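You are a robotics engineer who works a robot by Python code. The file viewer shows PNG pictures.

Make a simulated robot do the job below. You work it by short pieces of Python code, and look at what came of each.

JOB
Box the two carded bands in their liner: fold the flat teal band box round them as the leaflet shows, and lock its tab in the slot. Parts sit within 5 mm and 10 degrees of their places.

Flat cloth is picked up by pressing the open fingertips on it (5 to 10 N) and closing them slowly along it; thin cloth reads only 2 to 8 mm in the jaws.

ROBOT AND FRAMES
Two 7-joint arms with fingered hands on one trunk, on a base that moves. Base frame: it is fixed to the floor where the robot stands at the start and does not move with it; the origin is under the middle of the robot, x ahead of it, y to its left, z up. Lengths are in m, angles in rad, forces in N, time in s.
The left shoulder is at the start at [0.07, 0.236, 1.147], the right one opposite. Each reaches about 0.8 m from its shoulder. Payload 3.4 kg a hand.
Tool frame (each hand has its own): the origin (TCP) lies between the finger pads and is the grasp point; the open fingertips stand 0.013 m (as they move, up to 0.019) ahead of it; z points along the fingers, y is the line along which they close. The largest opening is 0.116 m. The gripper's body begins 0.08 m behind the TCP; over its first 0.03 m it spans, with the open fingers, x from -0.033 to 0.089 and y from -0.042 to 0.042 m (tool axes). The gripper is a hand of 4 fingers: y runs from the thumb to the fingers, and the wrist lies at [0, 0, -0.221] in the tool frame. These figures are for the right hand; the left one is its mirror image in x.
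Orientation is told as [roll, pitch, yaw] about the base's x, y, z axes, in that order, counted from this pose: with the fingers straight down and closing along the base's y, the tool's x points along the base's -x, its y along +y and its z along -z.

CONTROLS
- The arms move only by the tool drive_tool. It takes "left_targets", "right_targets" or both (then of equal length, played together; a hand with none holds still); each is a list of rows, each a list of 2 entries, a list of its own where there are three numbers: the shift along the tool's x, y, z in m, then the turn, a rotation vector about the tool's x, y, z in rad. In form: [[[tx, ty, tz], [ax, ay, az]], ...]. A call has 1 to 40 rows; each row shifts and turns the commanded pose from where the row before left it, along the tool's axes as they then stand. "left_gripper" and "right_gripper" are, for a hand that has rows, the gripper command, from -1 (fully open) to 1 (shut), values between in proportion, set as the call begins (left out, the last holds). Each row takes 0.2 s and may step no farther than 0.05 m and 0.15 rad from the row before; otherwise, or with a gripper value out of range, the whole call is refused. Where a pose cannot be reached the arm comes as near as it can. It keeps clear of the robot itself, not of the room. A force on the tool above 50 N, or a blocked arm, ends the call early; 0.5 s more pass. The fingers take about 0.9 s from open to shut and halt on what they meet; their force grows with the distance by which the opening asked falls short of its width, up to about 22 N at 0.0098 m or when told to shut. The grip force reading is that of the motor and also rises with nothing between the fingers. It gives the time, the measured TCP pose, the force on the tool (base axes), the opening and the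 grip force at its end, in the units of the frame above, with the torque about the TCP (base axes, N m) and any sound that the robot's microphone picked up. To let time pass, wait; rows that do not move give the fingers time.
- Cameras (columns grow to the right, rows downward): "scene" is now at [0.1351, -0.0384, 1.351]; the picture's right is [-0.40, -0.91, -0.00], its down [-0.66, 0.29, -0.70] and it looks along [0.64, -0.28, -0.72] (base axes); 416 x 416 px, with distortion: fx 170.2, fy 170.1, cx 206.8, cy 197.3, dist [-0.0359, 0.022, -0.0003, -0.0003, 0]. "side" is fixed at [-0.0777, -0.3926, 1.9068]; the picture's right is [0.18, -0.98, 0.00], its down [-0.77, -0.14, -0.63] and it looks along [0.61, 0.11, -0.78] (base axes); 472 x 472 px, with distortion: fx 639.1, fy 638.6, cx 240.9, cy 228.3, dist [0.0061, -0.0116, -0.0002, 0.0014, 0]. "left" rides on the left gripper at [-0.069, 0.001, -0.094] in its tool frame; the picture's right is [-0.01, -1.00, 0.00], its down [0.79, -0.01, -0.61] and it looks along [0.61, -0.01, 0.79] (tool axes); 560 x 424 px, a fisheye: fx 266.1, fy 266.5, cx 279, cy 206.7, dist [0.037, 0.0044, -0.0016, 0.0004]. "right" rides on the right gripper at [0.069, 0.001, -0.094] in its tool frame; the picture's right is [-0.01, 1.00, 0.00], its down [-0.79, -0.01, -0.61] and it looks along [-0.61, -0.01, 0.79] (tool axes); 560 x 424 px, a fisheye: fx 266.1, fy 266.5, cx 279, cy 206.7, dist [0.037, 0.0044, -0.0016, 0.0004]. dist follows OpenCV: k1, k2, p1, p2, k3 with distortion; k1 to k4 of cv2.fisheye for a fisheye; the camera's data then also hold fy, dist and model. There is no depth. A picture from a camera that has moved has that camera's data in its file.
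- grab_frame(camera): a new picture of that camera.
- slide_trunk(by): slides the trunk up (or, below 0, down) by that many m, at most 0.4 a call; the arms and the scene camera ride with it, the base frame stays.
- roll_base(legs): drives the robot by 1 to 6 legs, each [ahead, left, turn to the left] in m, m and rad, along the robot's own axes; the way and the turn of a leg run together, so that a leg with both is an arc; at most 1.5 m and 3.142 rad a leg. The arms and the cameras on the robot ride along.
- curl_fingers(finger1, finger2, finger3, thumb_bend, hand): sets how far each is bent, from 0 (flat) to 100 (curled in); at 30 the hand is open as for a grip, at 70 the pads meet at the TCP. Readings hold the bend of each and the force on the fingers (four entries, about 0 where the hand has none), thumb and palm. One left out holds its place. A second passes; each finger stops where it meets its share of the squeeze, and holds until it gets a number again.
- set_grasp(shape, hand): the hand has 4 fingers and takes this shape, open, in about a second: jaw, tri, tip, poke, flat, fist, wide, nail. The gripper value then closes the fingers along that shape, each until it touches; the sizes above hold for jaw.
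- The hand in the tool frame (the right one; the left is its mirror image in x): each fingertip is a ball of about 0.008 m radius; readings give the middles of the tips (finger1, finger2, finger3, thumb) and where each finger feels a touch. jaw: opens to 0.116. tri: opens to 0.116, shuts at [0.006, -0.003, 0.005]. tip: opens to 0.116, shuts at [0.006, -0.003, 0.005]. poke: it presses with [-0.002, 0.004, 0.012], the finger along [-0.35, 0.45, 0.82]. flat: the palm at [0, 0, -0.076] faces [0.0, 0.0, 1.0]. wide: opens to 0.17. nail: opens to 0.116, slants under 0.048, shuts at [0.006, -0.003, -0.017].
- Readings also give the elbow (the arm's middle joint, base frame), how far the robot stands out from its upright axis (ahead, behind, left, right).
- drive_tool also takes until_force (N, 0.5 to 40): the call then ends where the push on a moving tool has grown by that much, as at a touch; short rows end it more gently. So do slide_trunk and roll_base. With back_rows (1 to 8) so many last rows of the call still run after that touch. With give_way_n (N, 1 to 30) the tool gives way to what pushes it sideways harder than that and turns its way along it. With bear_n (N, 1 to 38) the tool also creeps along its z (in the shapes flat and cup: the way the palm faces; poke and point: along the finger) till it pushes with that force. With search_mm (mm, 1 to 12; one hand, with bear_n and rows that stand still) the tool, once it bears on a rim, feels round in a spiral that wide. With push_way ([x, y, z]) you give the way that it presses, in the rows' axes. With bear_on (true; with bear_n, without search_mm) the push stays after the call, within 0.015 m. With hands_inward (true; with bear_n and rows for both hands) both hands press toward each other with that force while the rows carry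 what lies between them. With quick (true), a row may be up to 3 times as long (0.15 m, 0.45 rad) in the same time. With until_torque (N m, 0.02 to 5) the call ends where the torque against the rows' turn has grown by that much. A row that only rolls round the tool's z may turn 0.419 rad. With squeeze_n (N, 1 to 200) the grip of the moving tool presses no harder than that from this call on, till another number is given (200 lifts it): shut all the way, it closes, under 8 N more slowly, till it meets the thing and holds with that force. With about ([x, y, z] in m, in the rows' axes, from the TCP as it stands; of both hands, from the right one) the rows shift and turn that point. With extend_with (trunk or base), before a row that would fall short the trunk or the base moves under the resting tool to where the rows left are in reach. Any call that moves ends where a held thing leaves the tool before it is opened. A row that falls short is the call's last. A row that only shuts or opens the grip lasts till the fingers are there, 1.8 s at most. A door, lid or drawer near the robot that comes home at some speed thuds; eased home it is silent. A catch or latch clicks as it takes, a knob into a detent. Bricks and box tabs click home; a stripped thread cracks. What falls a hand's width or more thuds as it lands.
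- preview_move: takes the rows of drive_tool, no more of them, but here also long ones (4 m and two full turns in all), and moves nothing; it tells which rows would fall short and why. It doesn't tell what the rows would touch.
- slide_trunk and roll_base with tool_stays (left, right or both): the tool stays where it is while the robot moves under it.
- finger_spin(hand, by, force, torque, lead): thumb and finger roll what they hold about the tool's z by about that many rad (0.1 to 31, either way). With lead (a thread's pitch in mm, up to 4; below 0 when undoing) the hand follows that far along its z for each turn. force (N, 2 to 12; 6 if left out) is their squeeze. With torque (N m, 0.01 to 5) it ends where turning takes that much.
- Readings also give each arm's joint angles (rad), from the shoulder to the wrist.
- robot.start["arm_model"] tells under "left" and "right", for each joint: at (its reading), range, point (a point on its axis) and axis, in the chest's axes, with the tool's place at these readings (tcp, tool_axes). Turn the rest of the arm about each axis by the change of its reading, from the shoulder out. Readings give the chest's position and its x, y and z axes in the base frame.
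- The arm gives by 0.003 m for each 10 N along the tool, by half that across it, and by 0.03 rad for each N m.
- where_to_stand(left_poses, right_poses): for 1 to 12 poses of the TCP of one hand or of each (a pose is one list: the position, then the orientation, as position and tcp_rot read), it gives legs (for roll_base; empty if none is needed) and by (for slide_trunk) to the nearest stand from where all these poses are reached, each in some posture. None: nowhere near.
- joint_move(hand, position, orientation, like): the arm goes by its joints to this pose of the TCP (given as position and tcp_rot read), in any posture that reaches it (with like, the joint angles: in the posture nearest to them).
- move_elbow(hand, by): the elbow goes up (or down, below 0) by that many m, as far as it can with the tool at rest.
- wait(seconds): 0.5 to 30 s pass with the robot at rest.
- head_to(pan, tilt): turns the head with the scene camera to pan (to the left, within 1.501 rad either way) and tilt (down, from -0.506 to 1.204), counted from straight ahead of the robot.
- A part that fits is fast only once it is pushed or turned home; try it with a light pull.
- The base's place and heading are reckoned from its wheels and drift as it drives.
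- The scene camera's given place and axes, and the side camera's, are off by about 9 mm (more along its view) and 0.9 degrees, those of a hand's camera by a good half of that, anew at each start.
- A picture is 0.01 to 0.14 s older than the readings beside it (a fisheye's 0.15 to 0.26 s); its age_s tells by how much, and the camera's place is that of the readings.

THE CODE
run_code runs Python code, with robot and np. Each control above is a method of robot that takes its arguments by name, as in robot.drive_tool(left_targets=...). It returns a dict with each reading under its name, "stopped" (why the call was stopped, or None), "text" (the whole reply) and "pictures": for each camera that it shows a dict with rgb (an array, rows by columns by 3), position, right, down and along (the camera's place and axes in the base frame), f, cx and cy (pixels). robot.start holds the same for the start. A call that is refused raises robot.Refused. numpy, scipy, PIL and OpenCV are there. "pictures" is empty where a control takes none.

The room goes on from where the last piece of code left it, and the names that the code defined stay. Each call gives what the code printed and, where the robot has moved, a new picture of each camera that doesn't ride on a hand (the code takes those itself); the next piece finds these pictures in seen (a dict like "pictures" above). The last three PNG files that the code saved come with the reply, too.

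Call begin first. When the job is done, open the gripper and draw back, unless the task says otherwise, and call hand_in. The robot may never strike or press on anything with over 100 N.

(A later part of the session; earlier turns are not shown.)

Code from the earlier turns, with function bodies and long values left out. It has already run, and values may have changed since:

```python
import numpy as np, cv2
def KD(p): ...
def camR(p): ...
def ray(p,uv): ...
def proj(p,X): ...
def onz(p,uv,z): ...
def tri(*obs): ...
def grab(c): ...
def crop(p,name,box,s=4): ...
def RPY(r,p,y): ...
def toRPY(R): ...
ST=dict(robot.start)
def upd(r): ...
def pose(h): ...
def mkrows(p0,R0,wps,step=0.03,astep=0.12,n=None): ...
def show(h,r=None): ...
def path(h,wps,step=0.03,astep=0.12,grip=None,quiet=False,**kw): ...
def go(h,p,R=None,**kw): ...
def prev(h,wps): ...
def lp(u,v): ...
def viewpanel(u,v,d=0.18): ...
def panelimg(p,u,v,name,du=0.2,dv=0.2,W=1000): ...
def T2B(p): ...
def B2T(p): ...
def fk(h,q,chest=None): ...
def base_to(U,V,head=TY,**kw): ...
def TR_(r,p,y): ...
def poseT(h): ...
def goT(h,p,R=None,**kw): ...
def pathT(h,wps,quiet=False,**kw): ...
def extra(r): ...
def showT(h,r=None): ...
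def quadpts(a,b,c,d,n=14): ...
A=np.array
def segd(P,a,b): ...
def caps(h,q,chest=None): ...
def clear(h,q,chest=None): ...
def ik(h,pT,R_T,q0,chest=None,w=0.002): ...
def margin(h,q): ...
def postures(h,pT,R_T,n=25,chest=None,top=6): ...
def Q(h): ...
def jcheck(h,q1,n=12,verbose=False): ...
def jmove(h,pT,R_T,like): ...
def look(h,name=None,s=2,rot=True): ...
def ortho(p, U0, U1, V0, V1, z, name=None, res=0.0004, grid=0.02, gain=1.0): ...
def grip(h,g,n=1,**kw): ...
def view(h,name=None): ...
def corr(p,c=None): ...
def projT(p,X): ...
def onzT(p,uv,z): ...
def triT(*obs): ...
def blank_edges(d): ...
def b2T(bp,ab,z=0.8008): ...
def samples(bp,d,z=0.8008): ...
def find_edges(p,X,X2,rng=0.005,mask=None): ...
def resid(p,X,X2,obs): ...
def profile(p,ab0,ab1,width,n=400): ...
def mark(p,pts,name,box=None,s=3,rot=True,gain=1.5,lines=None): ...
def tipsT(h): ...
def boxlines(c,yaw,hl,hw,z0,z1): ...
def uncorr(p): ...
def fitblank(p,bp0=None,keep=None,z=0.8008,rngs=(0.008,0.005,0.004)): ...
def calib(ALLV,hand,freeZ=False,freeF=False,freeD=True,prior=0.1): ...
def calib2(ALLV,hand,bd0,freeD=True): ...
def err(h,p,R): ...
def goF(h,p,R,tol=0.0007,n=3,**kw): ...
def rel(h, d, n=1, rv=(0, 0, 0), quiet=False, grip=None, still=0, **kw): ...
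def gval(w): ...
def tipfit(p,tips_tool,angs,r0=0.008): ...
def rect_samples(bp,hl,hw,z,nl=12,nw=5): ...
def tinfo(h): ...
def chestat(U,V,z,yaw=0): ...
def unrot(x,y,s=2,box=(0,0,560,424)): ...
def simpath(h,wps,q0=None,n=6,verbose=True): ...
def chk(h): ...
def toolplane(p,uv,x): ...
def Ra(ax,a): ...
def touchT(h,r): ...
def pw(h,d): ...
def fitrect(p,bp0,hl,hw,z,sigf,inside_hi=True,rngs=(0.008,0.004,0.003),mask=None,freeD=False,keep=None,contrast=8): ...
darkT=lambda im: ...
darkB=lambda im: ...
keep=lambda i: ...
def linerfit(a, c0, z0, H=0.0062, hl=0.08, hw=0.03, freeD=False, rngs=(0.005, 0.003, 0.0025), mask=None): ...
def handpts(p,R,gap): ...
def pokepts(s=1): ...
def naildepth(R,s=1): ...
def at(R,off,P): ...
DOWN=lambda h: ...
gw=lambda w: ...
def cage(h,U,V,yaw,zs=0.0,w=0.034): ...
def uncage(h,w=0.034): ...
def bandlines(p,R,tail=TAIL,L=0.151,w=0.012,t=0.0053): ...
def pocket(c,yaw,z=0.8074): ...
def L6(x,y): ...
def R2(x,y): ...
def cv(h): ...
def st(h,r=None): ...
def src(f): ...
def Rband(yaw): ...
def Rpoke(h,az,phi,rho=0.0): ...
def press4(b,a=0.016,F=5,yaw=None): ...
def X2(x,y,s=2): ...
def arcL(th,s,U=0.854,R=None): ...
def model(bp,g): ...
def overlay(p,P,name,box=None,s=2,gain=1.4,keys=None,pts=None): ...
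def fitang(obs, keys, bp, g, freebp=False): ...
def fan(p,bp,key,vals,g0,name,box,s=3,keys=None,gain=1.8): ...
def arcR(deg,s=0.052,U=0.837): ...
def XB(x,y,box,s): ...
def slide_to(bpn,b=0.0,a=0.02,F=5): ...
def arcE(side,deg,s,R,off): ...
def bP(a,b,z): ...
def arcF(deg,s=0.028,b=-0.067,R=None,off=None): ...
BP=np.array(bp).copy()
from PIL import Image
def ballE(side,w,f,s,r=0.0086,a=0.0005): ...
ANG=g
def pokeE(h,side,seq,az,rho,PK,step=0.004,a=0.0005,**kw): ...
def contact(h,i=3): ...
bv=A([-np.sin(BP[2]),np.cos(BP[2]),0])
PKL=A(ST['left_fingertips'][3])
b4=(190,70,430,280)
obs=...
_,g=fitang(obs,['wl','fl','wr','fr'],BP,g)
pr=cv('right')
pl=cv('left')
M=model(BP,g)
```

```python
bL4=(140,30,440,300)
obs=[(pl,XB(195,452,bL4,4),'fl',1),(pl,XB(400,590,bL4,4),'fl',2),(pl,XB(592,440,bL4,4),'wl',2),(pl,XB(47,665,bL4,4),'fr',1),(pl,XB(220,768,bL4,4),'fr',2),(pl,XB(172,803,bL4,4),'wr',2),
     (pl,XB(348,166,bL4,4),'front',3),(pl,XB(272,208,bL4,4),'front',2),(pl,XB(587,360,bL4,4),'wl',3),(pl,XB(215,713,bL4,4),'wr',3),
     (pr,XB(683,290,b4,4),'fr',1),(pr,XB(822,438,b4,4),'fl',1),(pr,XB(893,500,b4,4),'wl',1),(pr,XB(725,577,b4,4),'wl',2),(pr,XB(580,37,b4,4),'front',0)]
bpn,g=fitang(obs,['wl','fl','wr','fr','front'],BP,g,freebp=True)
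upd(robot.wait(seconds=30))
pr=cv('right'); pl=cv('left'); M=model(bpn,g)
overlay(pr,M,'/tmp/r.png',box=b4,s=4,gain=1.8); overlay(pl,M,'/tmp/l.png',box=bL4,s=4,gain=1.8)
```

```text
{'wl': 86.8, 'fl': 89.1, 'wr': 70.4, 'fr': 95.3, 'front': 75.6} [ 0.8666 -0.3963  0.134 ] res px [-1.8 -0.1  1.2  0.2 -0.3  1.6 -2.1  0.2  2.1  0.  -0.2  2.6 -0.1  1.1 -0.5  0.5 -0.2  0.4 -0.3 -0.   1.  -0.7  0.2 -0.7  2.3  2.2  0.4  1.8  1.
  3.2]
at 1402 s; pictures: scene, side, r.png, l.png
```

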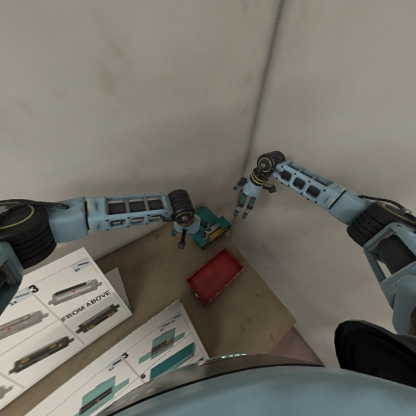

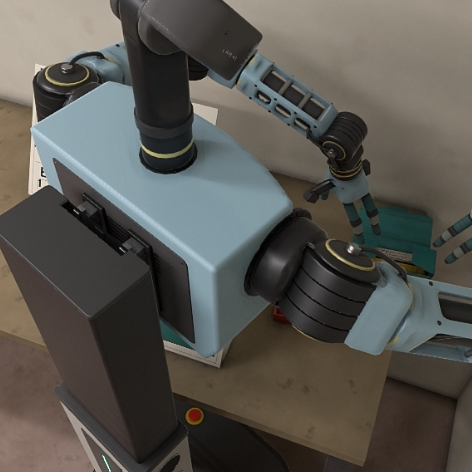

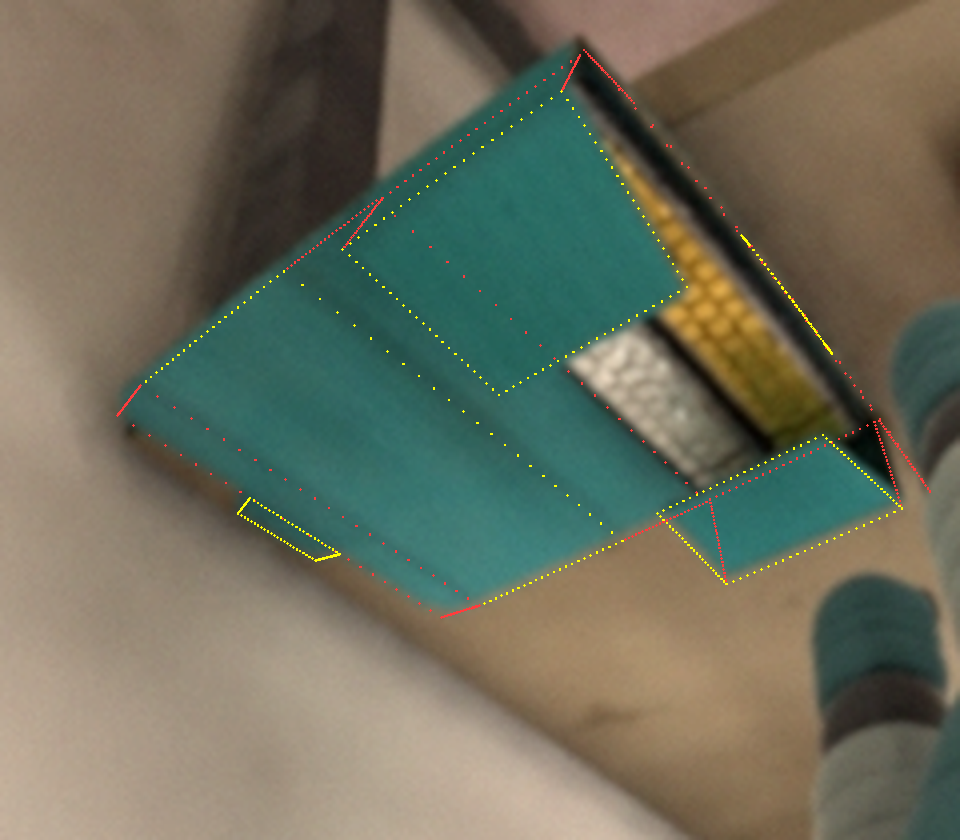

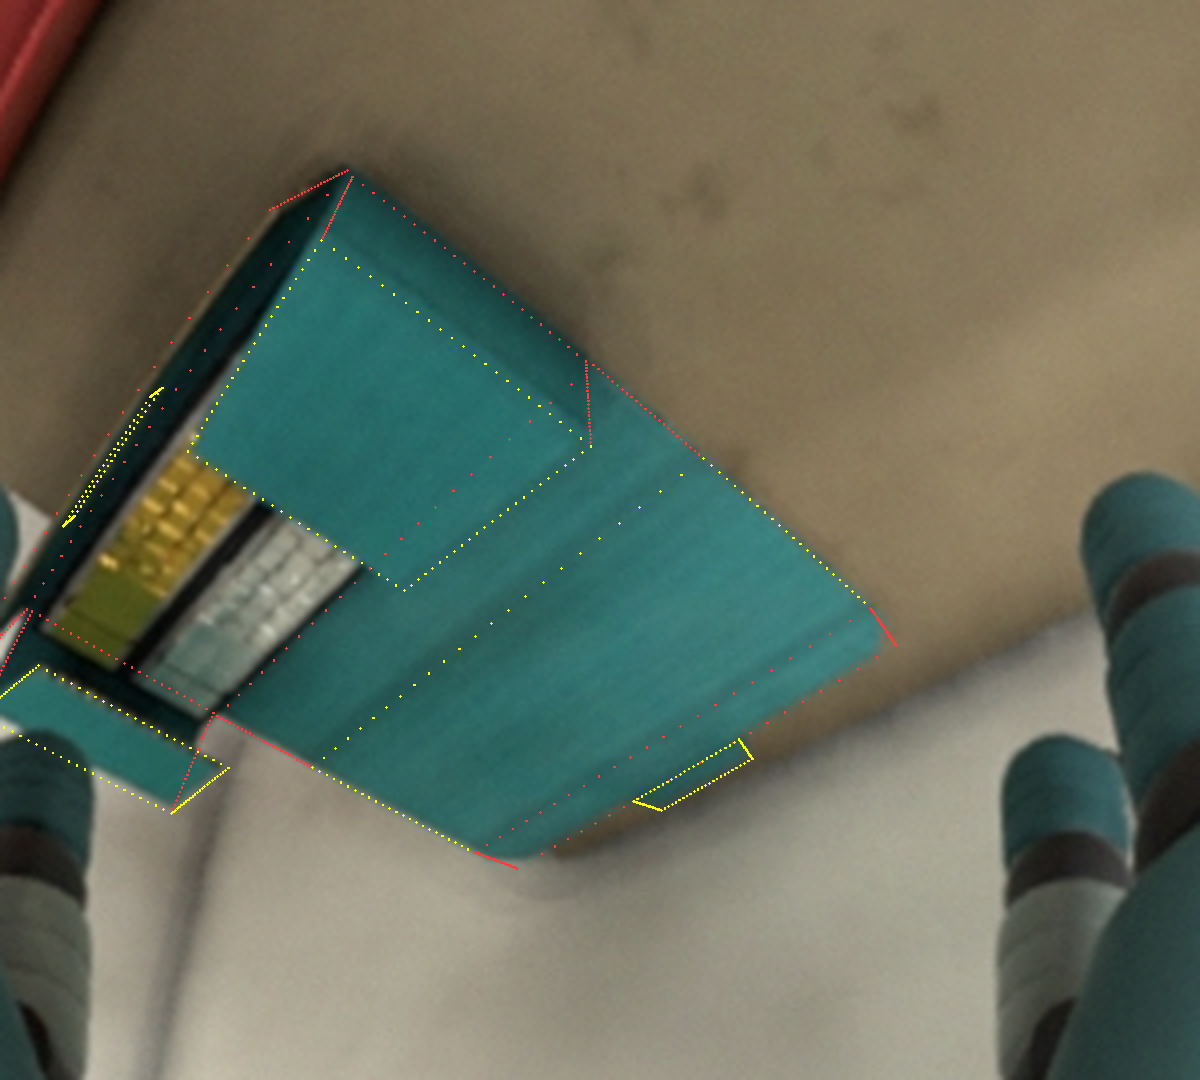

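```python
BP=bpn.copy(); ANG=dict(g)
def orthoB(p,z,name,a0=-0.05,a1=0.05,b0=-0.11,b1=0.11,res=0.0002,gain=2.2,bp=None):
    import cv2
    bp=BP if bp is None else bp
    aa=np.arange(a1,a0,-res); bb=np.arange(b1,b0,-res)
    Bm,Am=np.meshgrid(bb,aa)
    P=b2T(bp,np.c_[Am.ravel(),Bm.ravel()],z)
    uv=np.asarray(projT(p,P)).reshape(len(aa),len(bb),2).astype(np.float32)
    im=cv2.remap(p['rgb'],uv[...,0],uv[...,1],cv2.INTER_CUBIC)
    im=np.clip(im.astype(float)*gain,0,255).astype(np.uint8).copy()
    for b in (-0.0815,0,0.0815):
        x=int(round((b1-b)/res)); im[::6,x]=(255,0,0)
    for a in (-0.0326,0.0337):
        y=int(round((a1-a)/res)); im[y,::6]=(255,0,0)
    if name: Image.fromarray(im).save(name)
    return im
i1=orthoB(pl,0.8074,None); i2=orthoB(pr,0.8074,None)
Image.fromarray(np.vstack([i1,i2])).save('/tmp/o.png')
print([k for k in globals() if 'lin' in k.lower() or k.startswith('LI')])
```

```text
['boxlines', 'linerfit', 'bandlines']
at 1402 s; pictures: o.png
```

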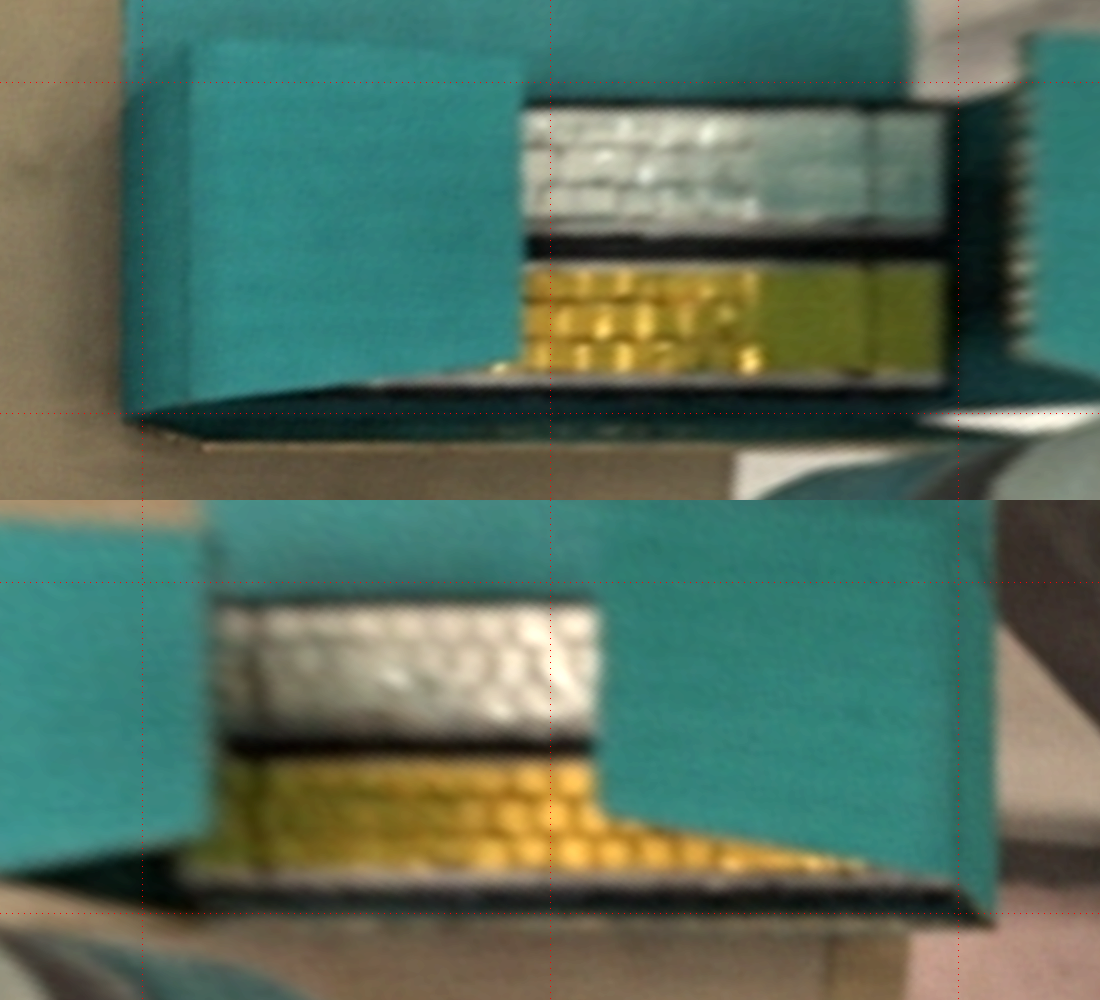

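```python
upd(robot.set_grasp(shape='poke',hand='left')); upd(robot.set_grasp(shape='poke',hand='right'))
RL=Rpoke('left',-1.35,0.72,0.25)
PKL=A(ST['left_fingertips'][3]); PKR=A(ST['right_fingertips'][3]); print(PKL,PKR)
tgt=bP(0.078,0.05,0.8105)
wl_=[(at(RL,PKL,tgt+A([0,0,0.09])),RL),(at(RL,PKL,tgt+A([0,0,0.006])),RL)]
simpath('left',wl_)
R0=Rpoke('right',1.55,0.98,-0.38)
wr_=[(at(R0,PKR,bP(0,-0.118,0.90)),R0),(at(R0,PKR,bP(0,-0.112,0.824)),R0),(at(R0,PKR,bP(0,-0.084,0.828)),R0)]
simpath('right',wr_)
```

```text
[-0.0008  0.      0.0064] [0.0018 0.0016 0.0062]
[ 0.9368 -0.3362  0.9069] 0.0 [ 1.31 -0.12 -1.83  0.77 -1.75  1.1   2.27] 0.28 (np.float64(0.052), 'wrist-wall') worst (np.float64(0.052), 'wrist-wall')
[ 0.9368 -0.3362  0.8229] 0.0076 [ 1.07 -0.38 -1.82  0.2  -1.74  0.93  1.99] 0.02 (np.float64(0.06), 'wrist-wall') worst (np.float64(0.052), 'wrist-wall')
[ 0.8833 -0.5153  0.9063] 0.0 [ 0.9   0.64 -1.    1.01 -1.64  1.23  0.46] 0.78 (np.float64(0.08), 'wrist-rwall') worst (np.float64(0.08), 'wrist-rwall')
[ 0.8825 -0.5094  0.8303] 0.0 [ 0.86  0.47 -1.01  0.7  -1.63  1.11  0.26] 0.66 (np.float64(0.069), 'cam-table') worst (np.float64(0.069), 'cam-table')
[ 0.8787 -0.4816  0.8343] 0.0 [ 0.82  0.53 -1.04  0.89 -1.67  1.09  0.4 ] 0.86 (np.float64(0.073), 'cam-table') worst (np.float64(0.069), 'cam-table')
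at 1405 s; pictures: scene, side
```

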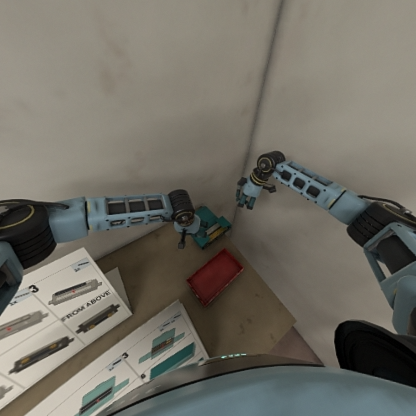

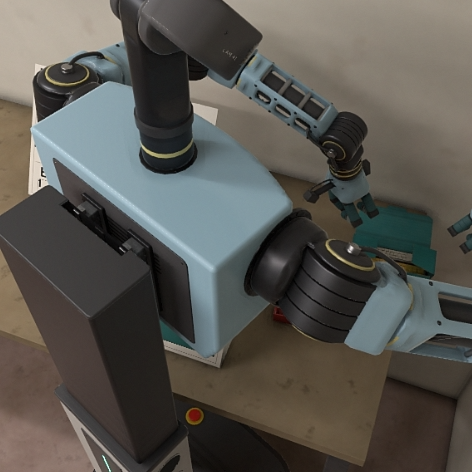

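```python
def scanP(h,P,PK,azs,phis,rhos,q0=None,top=12):
    out=[]
    for az in azs:
        for phi in phis:
            for rho in rhos:
                R=Rpoke(h,az,phi,rho); q,e=ik(h,at(R,PK,P),R,Q(h) if q0 is None else q0)
                c=clear(h,q); out.append((round(min(margin(h,q),q[3]*0.6,c[0]*5)-e*100,3),az,phi,rho,round(e,4),q.round(2),c))
    out.sort(key=lambda x:-x[0])
    for o in out[:top]: print(o)
tgt=bP(0.072,0.062,0.8105)
scanP('left',tgt,PKL,(-1.5,-1.3,-1.1,-0.9),(0.72,0.85,0.95),(0.0,0.25,0.5))
```

```text
(np.float64(0.321), -1.3, 0.95, 0.25, np.float64(0.0), array([ 1.14,  0.01, -1.92,  0.88, -1.96,  0.7 ,  2.5 ]), (np.float64(0.065), 'cam-table'))
(np.float64(0.306), -1.5, 0.85, 0.5, np.float64(0.0), array([ 1.18, -0.03, -2.02,  0.91, -2.03,  0.71,  2.26]), (np.float64(0.062), 'cam-table'))
(np.float64(0.306), -1.3, 0.85, 0.5, np.float64(0.0), array([ 1.17, -0.08, -2.02,  0.87, -2.08,  0.78,  2.5 ]), (np.float64(0.062), 'cam-table'))
(np.float64(0.305), -1.3, 0.85, 0.25, np.float64(0.0001), array([ 1.13, -0.09, -1.89,  0.73, -1.87,  0.81,  2.37]), (np.float64(0.066), 'fing-wall'))
(np.float64(0.284), -1.5, 0.95, 0.25, np.float64(0.0001), array([ 1.12,  0.03, -1.87,  0.86, -1.84,  0.68,  2.16]), (np.float64(0.058), 'fore-leaflet'))
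(np.float64(0.282), -1.5, 0.85, 0.25, np.float64(0.0001), array([ 1.12, -0.07, -1.86,  0.73, -1.81,  0.79,  2.09]), (np.float64(0.058), 'wrist-wall'))
(np.float64(0.276), -1.1, 0.95, 0.0, np.float64(0.0), array([ 1.1 , -0.  , -1.82,  0.8 , -1.84,  0.74,  2.69]), (np.float64(0.056), 'wrist-wall'))
(np.float64(0.265), -1.1, 0.85, 0.25, np.float64(0.0001), array([ 1.13, -0.13, -1.91,  0.7 , -1.92,  0.85,  2.62]), (np.float64(0.067), 'fing-wall'))
(np.float64(0.258), -1.3, 0.95, 0.5, np.float64(0.0), array([ 1.17, -0.  , -2.03,  0.99, -2.24,  0.71,  2.65]), (np.float64(0.052), 'cam-table'))
(np.float64(0.257), -1.5, 0.95, 0.5, np.float64(0.0), array([ 1.18,  0.05, -2.03,  1.01, -2.14,  0.6 ,  2.38]), (np.float64(0.052), 'cam-table'))
(np.float64(0.248), -1.1, 0.85, 0.5, np.float64(0.0), array([ 1.15, -0.15, -2.02,  0.78, -2.09,  0.86,  2.68]), (np.float64(0.062), 'cam-table'))
(np.float64(0.247), -1.5, 0.72, 0.5, np.float64(0.0001), array([ 1.15, -0.15, -1.99,  0.72, -1.93,  0.84,  2.1 ]), (np.float64(0.069), 'fing-wall'))
at 1405 s; pictures: none, as the robot has not moved
```

```python
RL=Rpoke('left',-1.3,0.85,0.3)
tgt=bP(0.075,0.062,0.8105)
goT('left',at(RL,PKL,tgt+A([0,0,0.09])),RL)
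goT('left',at(RL,PKL,tgt+A([0,0,0.008])),RL,step=0.015); chk('left')
print(tipsT('left'))
r=rel('left',A([0,0,0]),4,bear_n=5,bear_on=True,push_way=DOWN('left')); print(r['text'][-400:])
print(tipsT('left'))
goT('right',at(R0,PKR,bP(0,-0.118,0.90)),R0)
goT('right',at(R0,PKR,bP(0,-0.112,0.824)),R0,step=0.02)
print(tipsT('right'))
pr=cv('right'); pl=cv('left'); M=model(BP,ANG)
overlay(pr,M,'/tmp/r.png',s=2,gain=1.6); overlay(pl,M,'/tmp/l.png',s=2,gain=1.6)
```

```text
left t 1406.7 p [ 0.9313 -0.3243  0.9114] rpy [0.027 0.306 2.531] F [0.2 1.3 0.6] gap 0.0 ff 0.1 stop None []
left t 1408.5 p [ 0.9318 -0.3239  0.8238] rpy [0.034 0.315 2.531] F [ 0.1 -0.2  0. ] gap 0.0 ff 0.0 stop None []
   q [ 1.15 -0.05 -1.9   0.83 -1.95  0.82  2.43] (np.float64(0.065), 'fing-wall')
[[ 0.9043 -0.3203  0.8385]
 [ 0.935  -0.3407  0.8498]
 [ 0.948  -0.3205  0.8494]
 [ 0.9327 -0.3248  0.8175]]
left t 1409.8 p [ 0.9316 -0.3245  0.8187] rpy [0.034 0.315 2.531] F [0.7 0.7 0.1] gap 0.0 ff 0.0 stop None ['left_mean force: [0.15, 0.05, 0.05]', 'left_still pressing with: 5', 'right_mean force: [0.02, -0.04, 0.07]']

right_elbow: [0.3958, -0.6636, 1.1958]
left joints allow a turn about the tool's z of: [5.411, -0.698]
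trunk travel left (down, up): [-0.809, 0.131]
robot x, y, heading: [0.3948, -0.1801, -0.534]
stands out: [0.629, 0.263, 0.292, 0.494]
chest position: [0.3997, -0.1814, 1.3029]
chest axes: [[0.861, -0.5086, -0.0032], [0.5086, 0.861, 0.0012], [0.0021, -0.0027, 1.0]]
head pan, tilt: [-0.201, 0.852]
[[ 0.9042 -0.3209  0.8334]
 [ 0.9348 -0.3413  0.8447]
 [ 0.9478 -0.3212  0.8443]
 [ 0.9325 -0.3254  0.8124]]
right t 1410.8 p [ 0.8823 -0.5149  0.9066] rpy [ 0.066 -0.454  0.895] F [-0.5  1.2 -0.7] gap 0.0 ff 0.2 stop None ['left_still pressing with: 5', 'left_touch: [-, -, -, [-0.0018, -0.0005, 0.015]]']
right t 1412.4 p [ 0.8812 -0.5096  0.8289] rpy [ 0.072 -0.45   0.899] F [ 0.4 -0.7  0.5] gap 0.0 ff 0.1 stop None ['left_still pressing with: 5', 'left_touch: [-, -, -, [-0.0027, -0.0025, 0.0164]]']
[[ 0.8558 -0.524   0.841 ]
 [ 0.8776 -0.4959  0.8559]
 [ 0.8977 -0.5123  0.8556]
 [ 0.8817 -0.5085  0.8221]]
at 1413 s; pictures: scene, side, r.png, l.png
```

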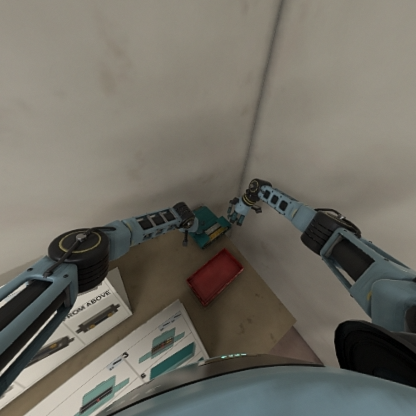

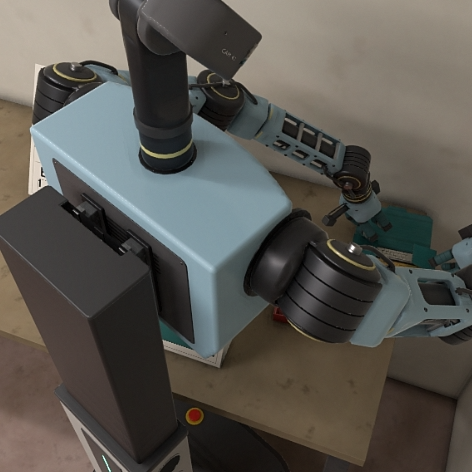

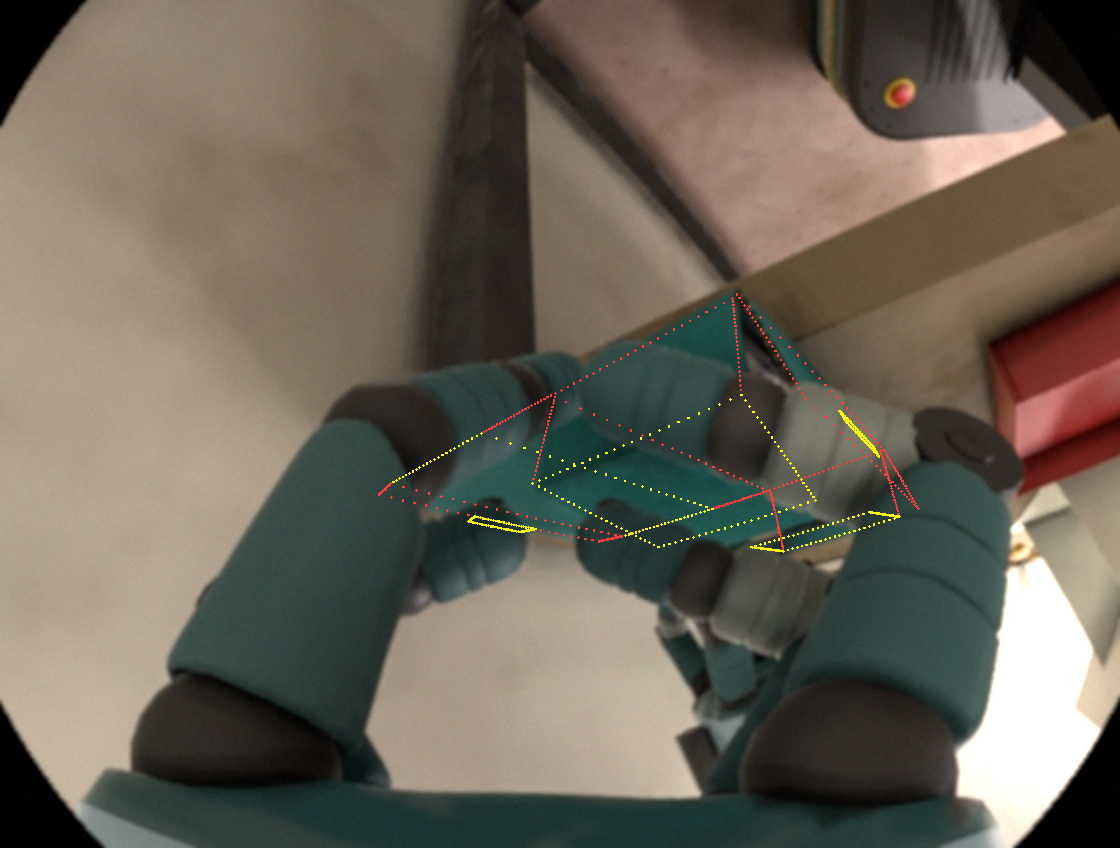

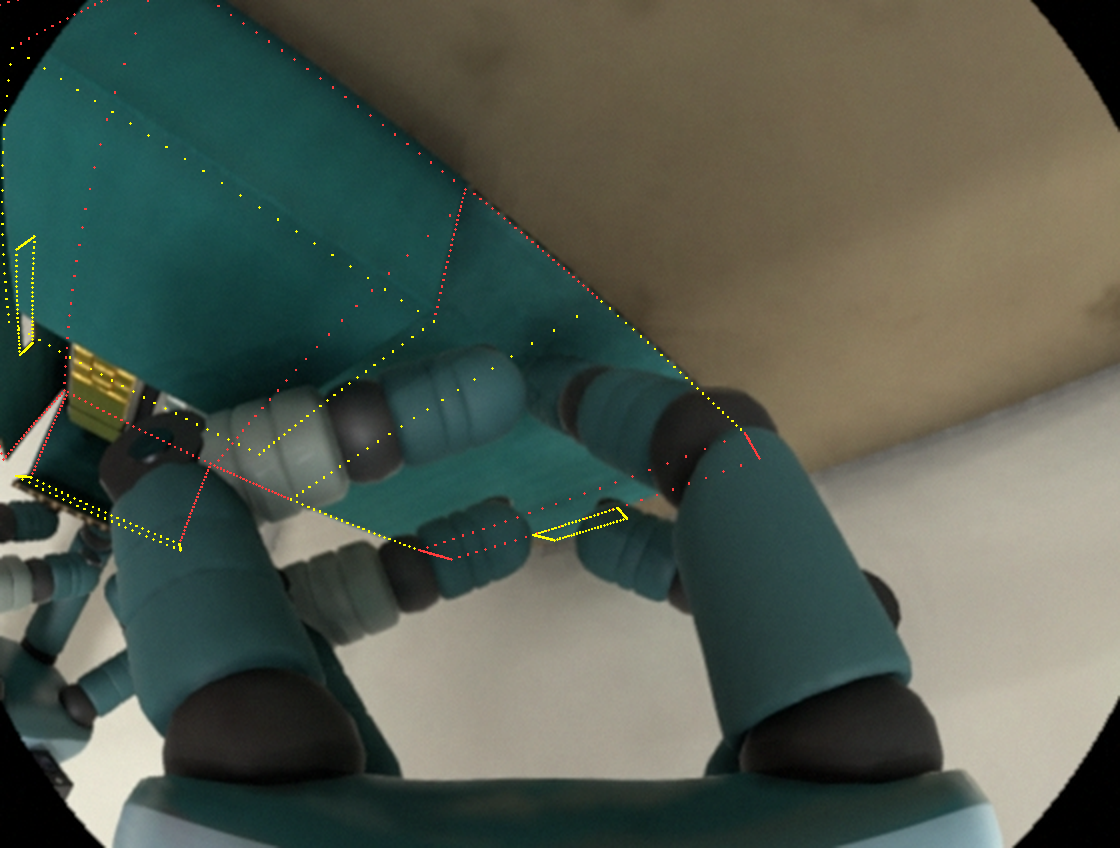

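```python
r=rel('left',A([0,0,0]),4,bear_n=8,bear_on=True,push_way=DOWN('left'))
def ballW(side,w,s,r=0.0095,a=0.0):
    t=np.radians(w); return bP(a,side*(0.0815+s*np.cos(t)+r*np.sin(t)),0.8007+s*np.sin(t)-r*np.cos(t))
pathT('right',[(at(R0,PKR,ballW(-1,w,s)),R0) for w,s in ((70,0.027),(80,0.026),(88,0.025),(95,0.0245))],step=0.003)
st('right'); contact('right')
pr=cv('right'); pl=cv('left'); g=dict(ANG); g['wr']=95; M=model(BP,g)
overlay(pr,M,'/tmp/r.png',s=2,gain=1.6); overlay(pl,M,'/tmp/l.png',box=(0,0,330,300),s=3,gain=1.9)
```

```text
left t 1414.3 p [ 0.9317 -0.324   0.817 ] rpy [0.036 0.316 2.533] F [-0.6  1.1  8.2] gap 0.0 ff 0.0 stop None ['left_mean force: [0.32, 0.79, 7.06]', 'left_still pressing with: 8', 'left_touch: [-, -, -, [-0.0018, -0.0005, 0.0161]]', 'right_mean force: [-0.07, 0.26, -0.35]']
right t 1418.0 p [ 0.8777 -0.4845  0.8335] rpy [ 0.062 -0.452  0.901] F [ 0.1 -0.3  0.7] gap 0.0 ff 0.1 stop None ['left_still pressing with: 8', 'left_touch: [-, -, -, [-0.0013, -0.0018, 0.0165]]', 'right_touch: [-, -, -, [-0.0035, 0.0063, 0.0096]]']
right p [ 0.8778 -0.4844  0.8335] meanF [ 0.18 -0.46 -0.28] gap 0.0 ff 0.0 fingerF [0.0, 0.0, 0.1, 0.1, 0.1, 0.0] touch None
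ball abz [ 0.0001 -0.0863  0.8279] normal abz [-0.04  0.99 -0.14] touch [-0.0002 -0.0788  0.8268]
at 1420 s; pictures: scene, side, r.png, l.png
```

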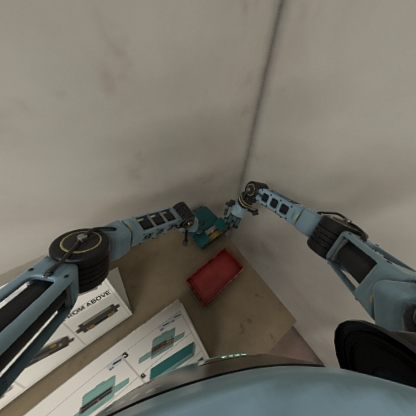

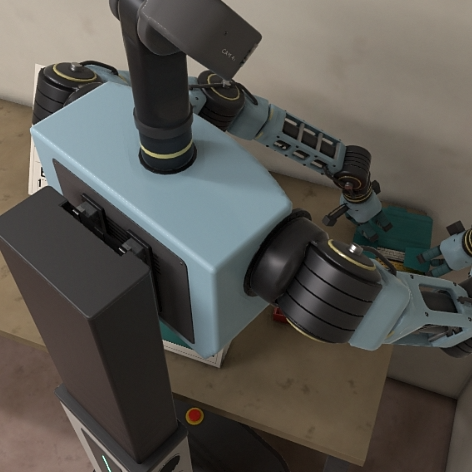

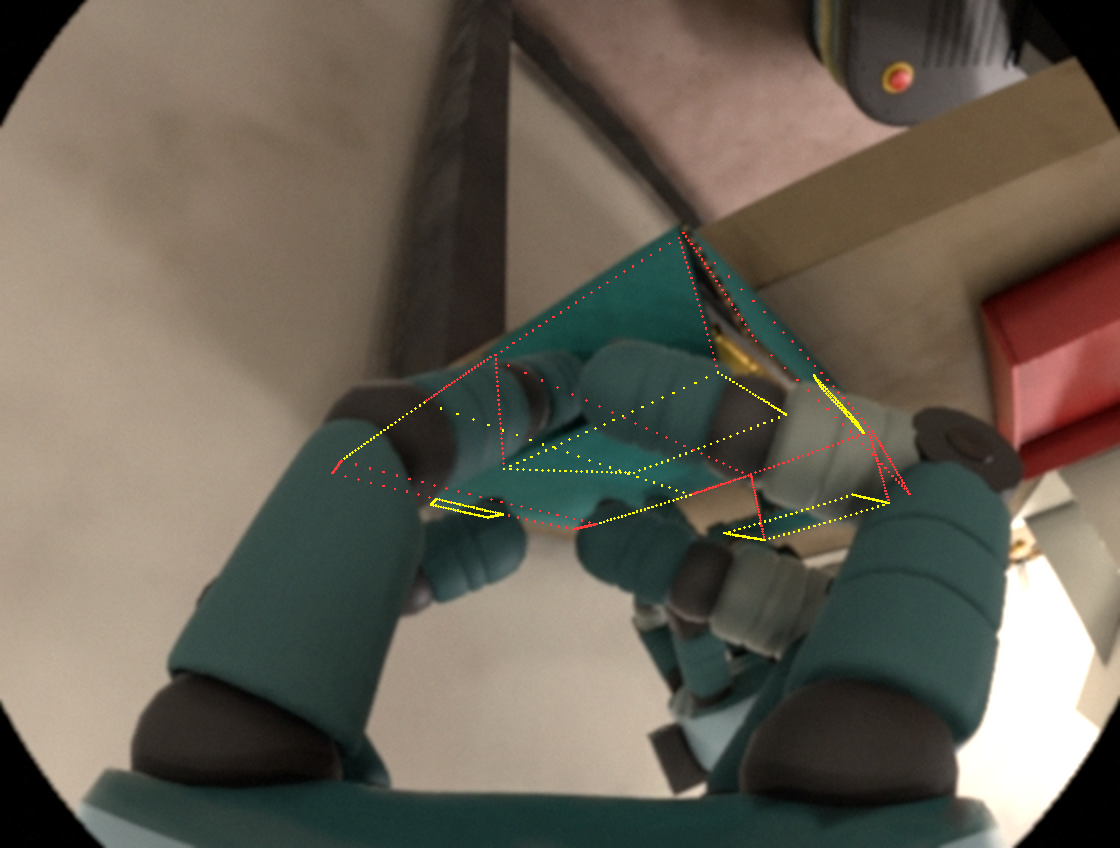

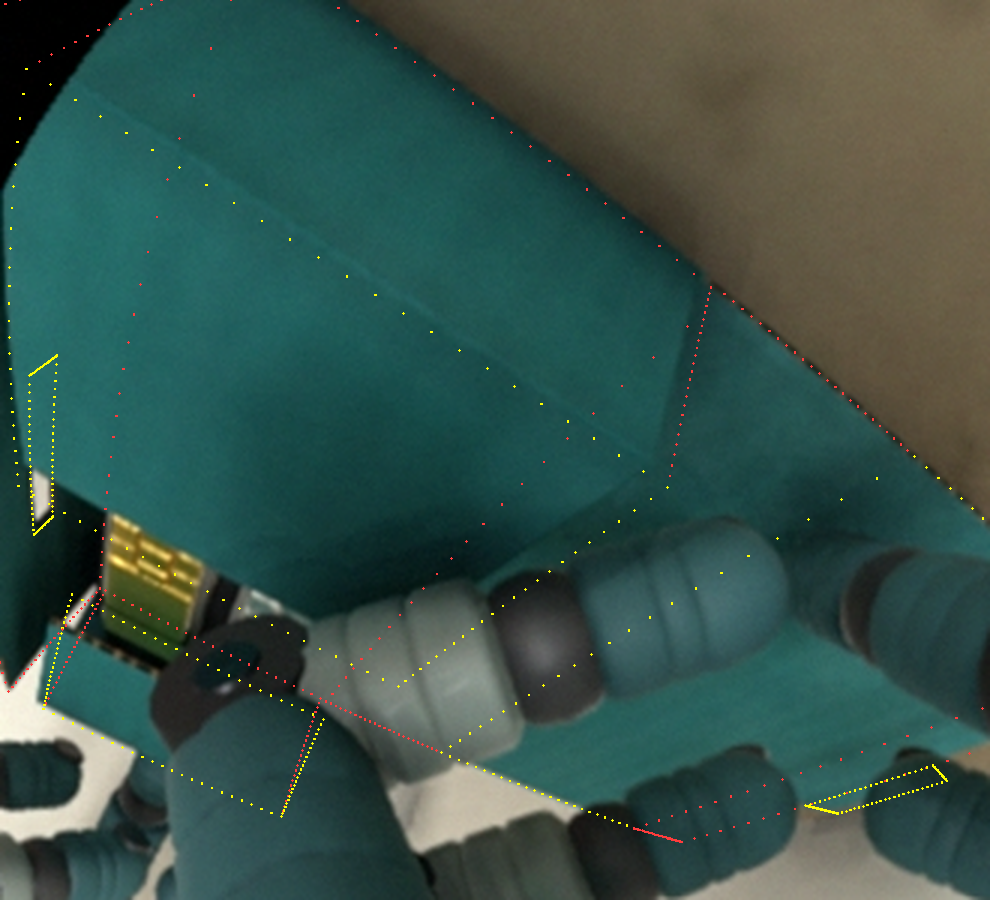

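```python
rel('right',0.002*bv,2); st('right'); contact('right')
upd(robot.wait(seconds=10)); st('right')
pl=cv('left'); g['wr']=100; g['fr']=88; M=model(BP,g); overlay(pl,M,'/tmp/l0.png',box=(0,0,330,300),s=3,gain=1.9)
rel('right',-0.028*bv,7)
upd(robot.wait(seconds=3))
pr=cv('right'); pl=cv('left'); g['wr']=87; M=model(BP,g)
overlay(pr,M,'/tmp/r.png',s=2,gain=1.6); overlay(pl,M,'/tmp/l.png',box=(0,0,330,300),s=3,gain=1.9)
```

```text
right t 1420.2 p [ 0.8791 -0.4835  0.8342] rpy [ 0.062 -0.454  0.9  ] F [ 0.4 -0.9 -0.2] gap 0.0 ff 0.1 stop None ['left_still pressing with: 8', 'left_touch: [[-0.0248, 0.0351, -0.0266], -, -, [-0.0019, -0.0022, 0.016]]', 'right_touch: [-, -, -, [-0.0041, 0.0057, 0.0091]]']
right p [ 0.8793 -0.4836  0.8341] meanF [ 0.14 -0.52 -0.41] gap 0.0 ff 0.1 fingerF [0.0, 0.0, 0.0, 0.1, 0.6, 0.1] touch [None, None, None, [-0.0029, 0.005, 0.0101]]
ball abz [ 0.0025 -0.0869  0.8286] normal abz [-0.05  0.97 -0.25] touch [ 0.002  -0.0793  0.8266]
right p [ 0.8795 -0.4833  0.8344] meanF [-0.16 -0.15  0.24] gap 0.0 ff 0.0 fingerF [0.0, 0.0, 0.1, 0.0, 0.3, 0.0] touch [None, None, None, [-0.0034, 0.0054, 0.0104]]
right t 1433.5 p [ 0.8825 -0.5106  0.8345] rpy [ 0.066 -0.454  0.898] F [ 0.4  0.3 -0.3] gap 0.0 ff 0.0 stop None ['left_still pressing with: 8', 'left_touch: [-, -, -, [-0.0021, -0.0011, 0.0153]]']
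at 1438 s; pictures: scene, side, l0.png, r.png, l.png
```

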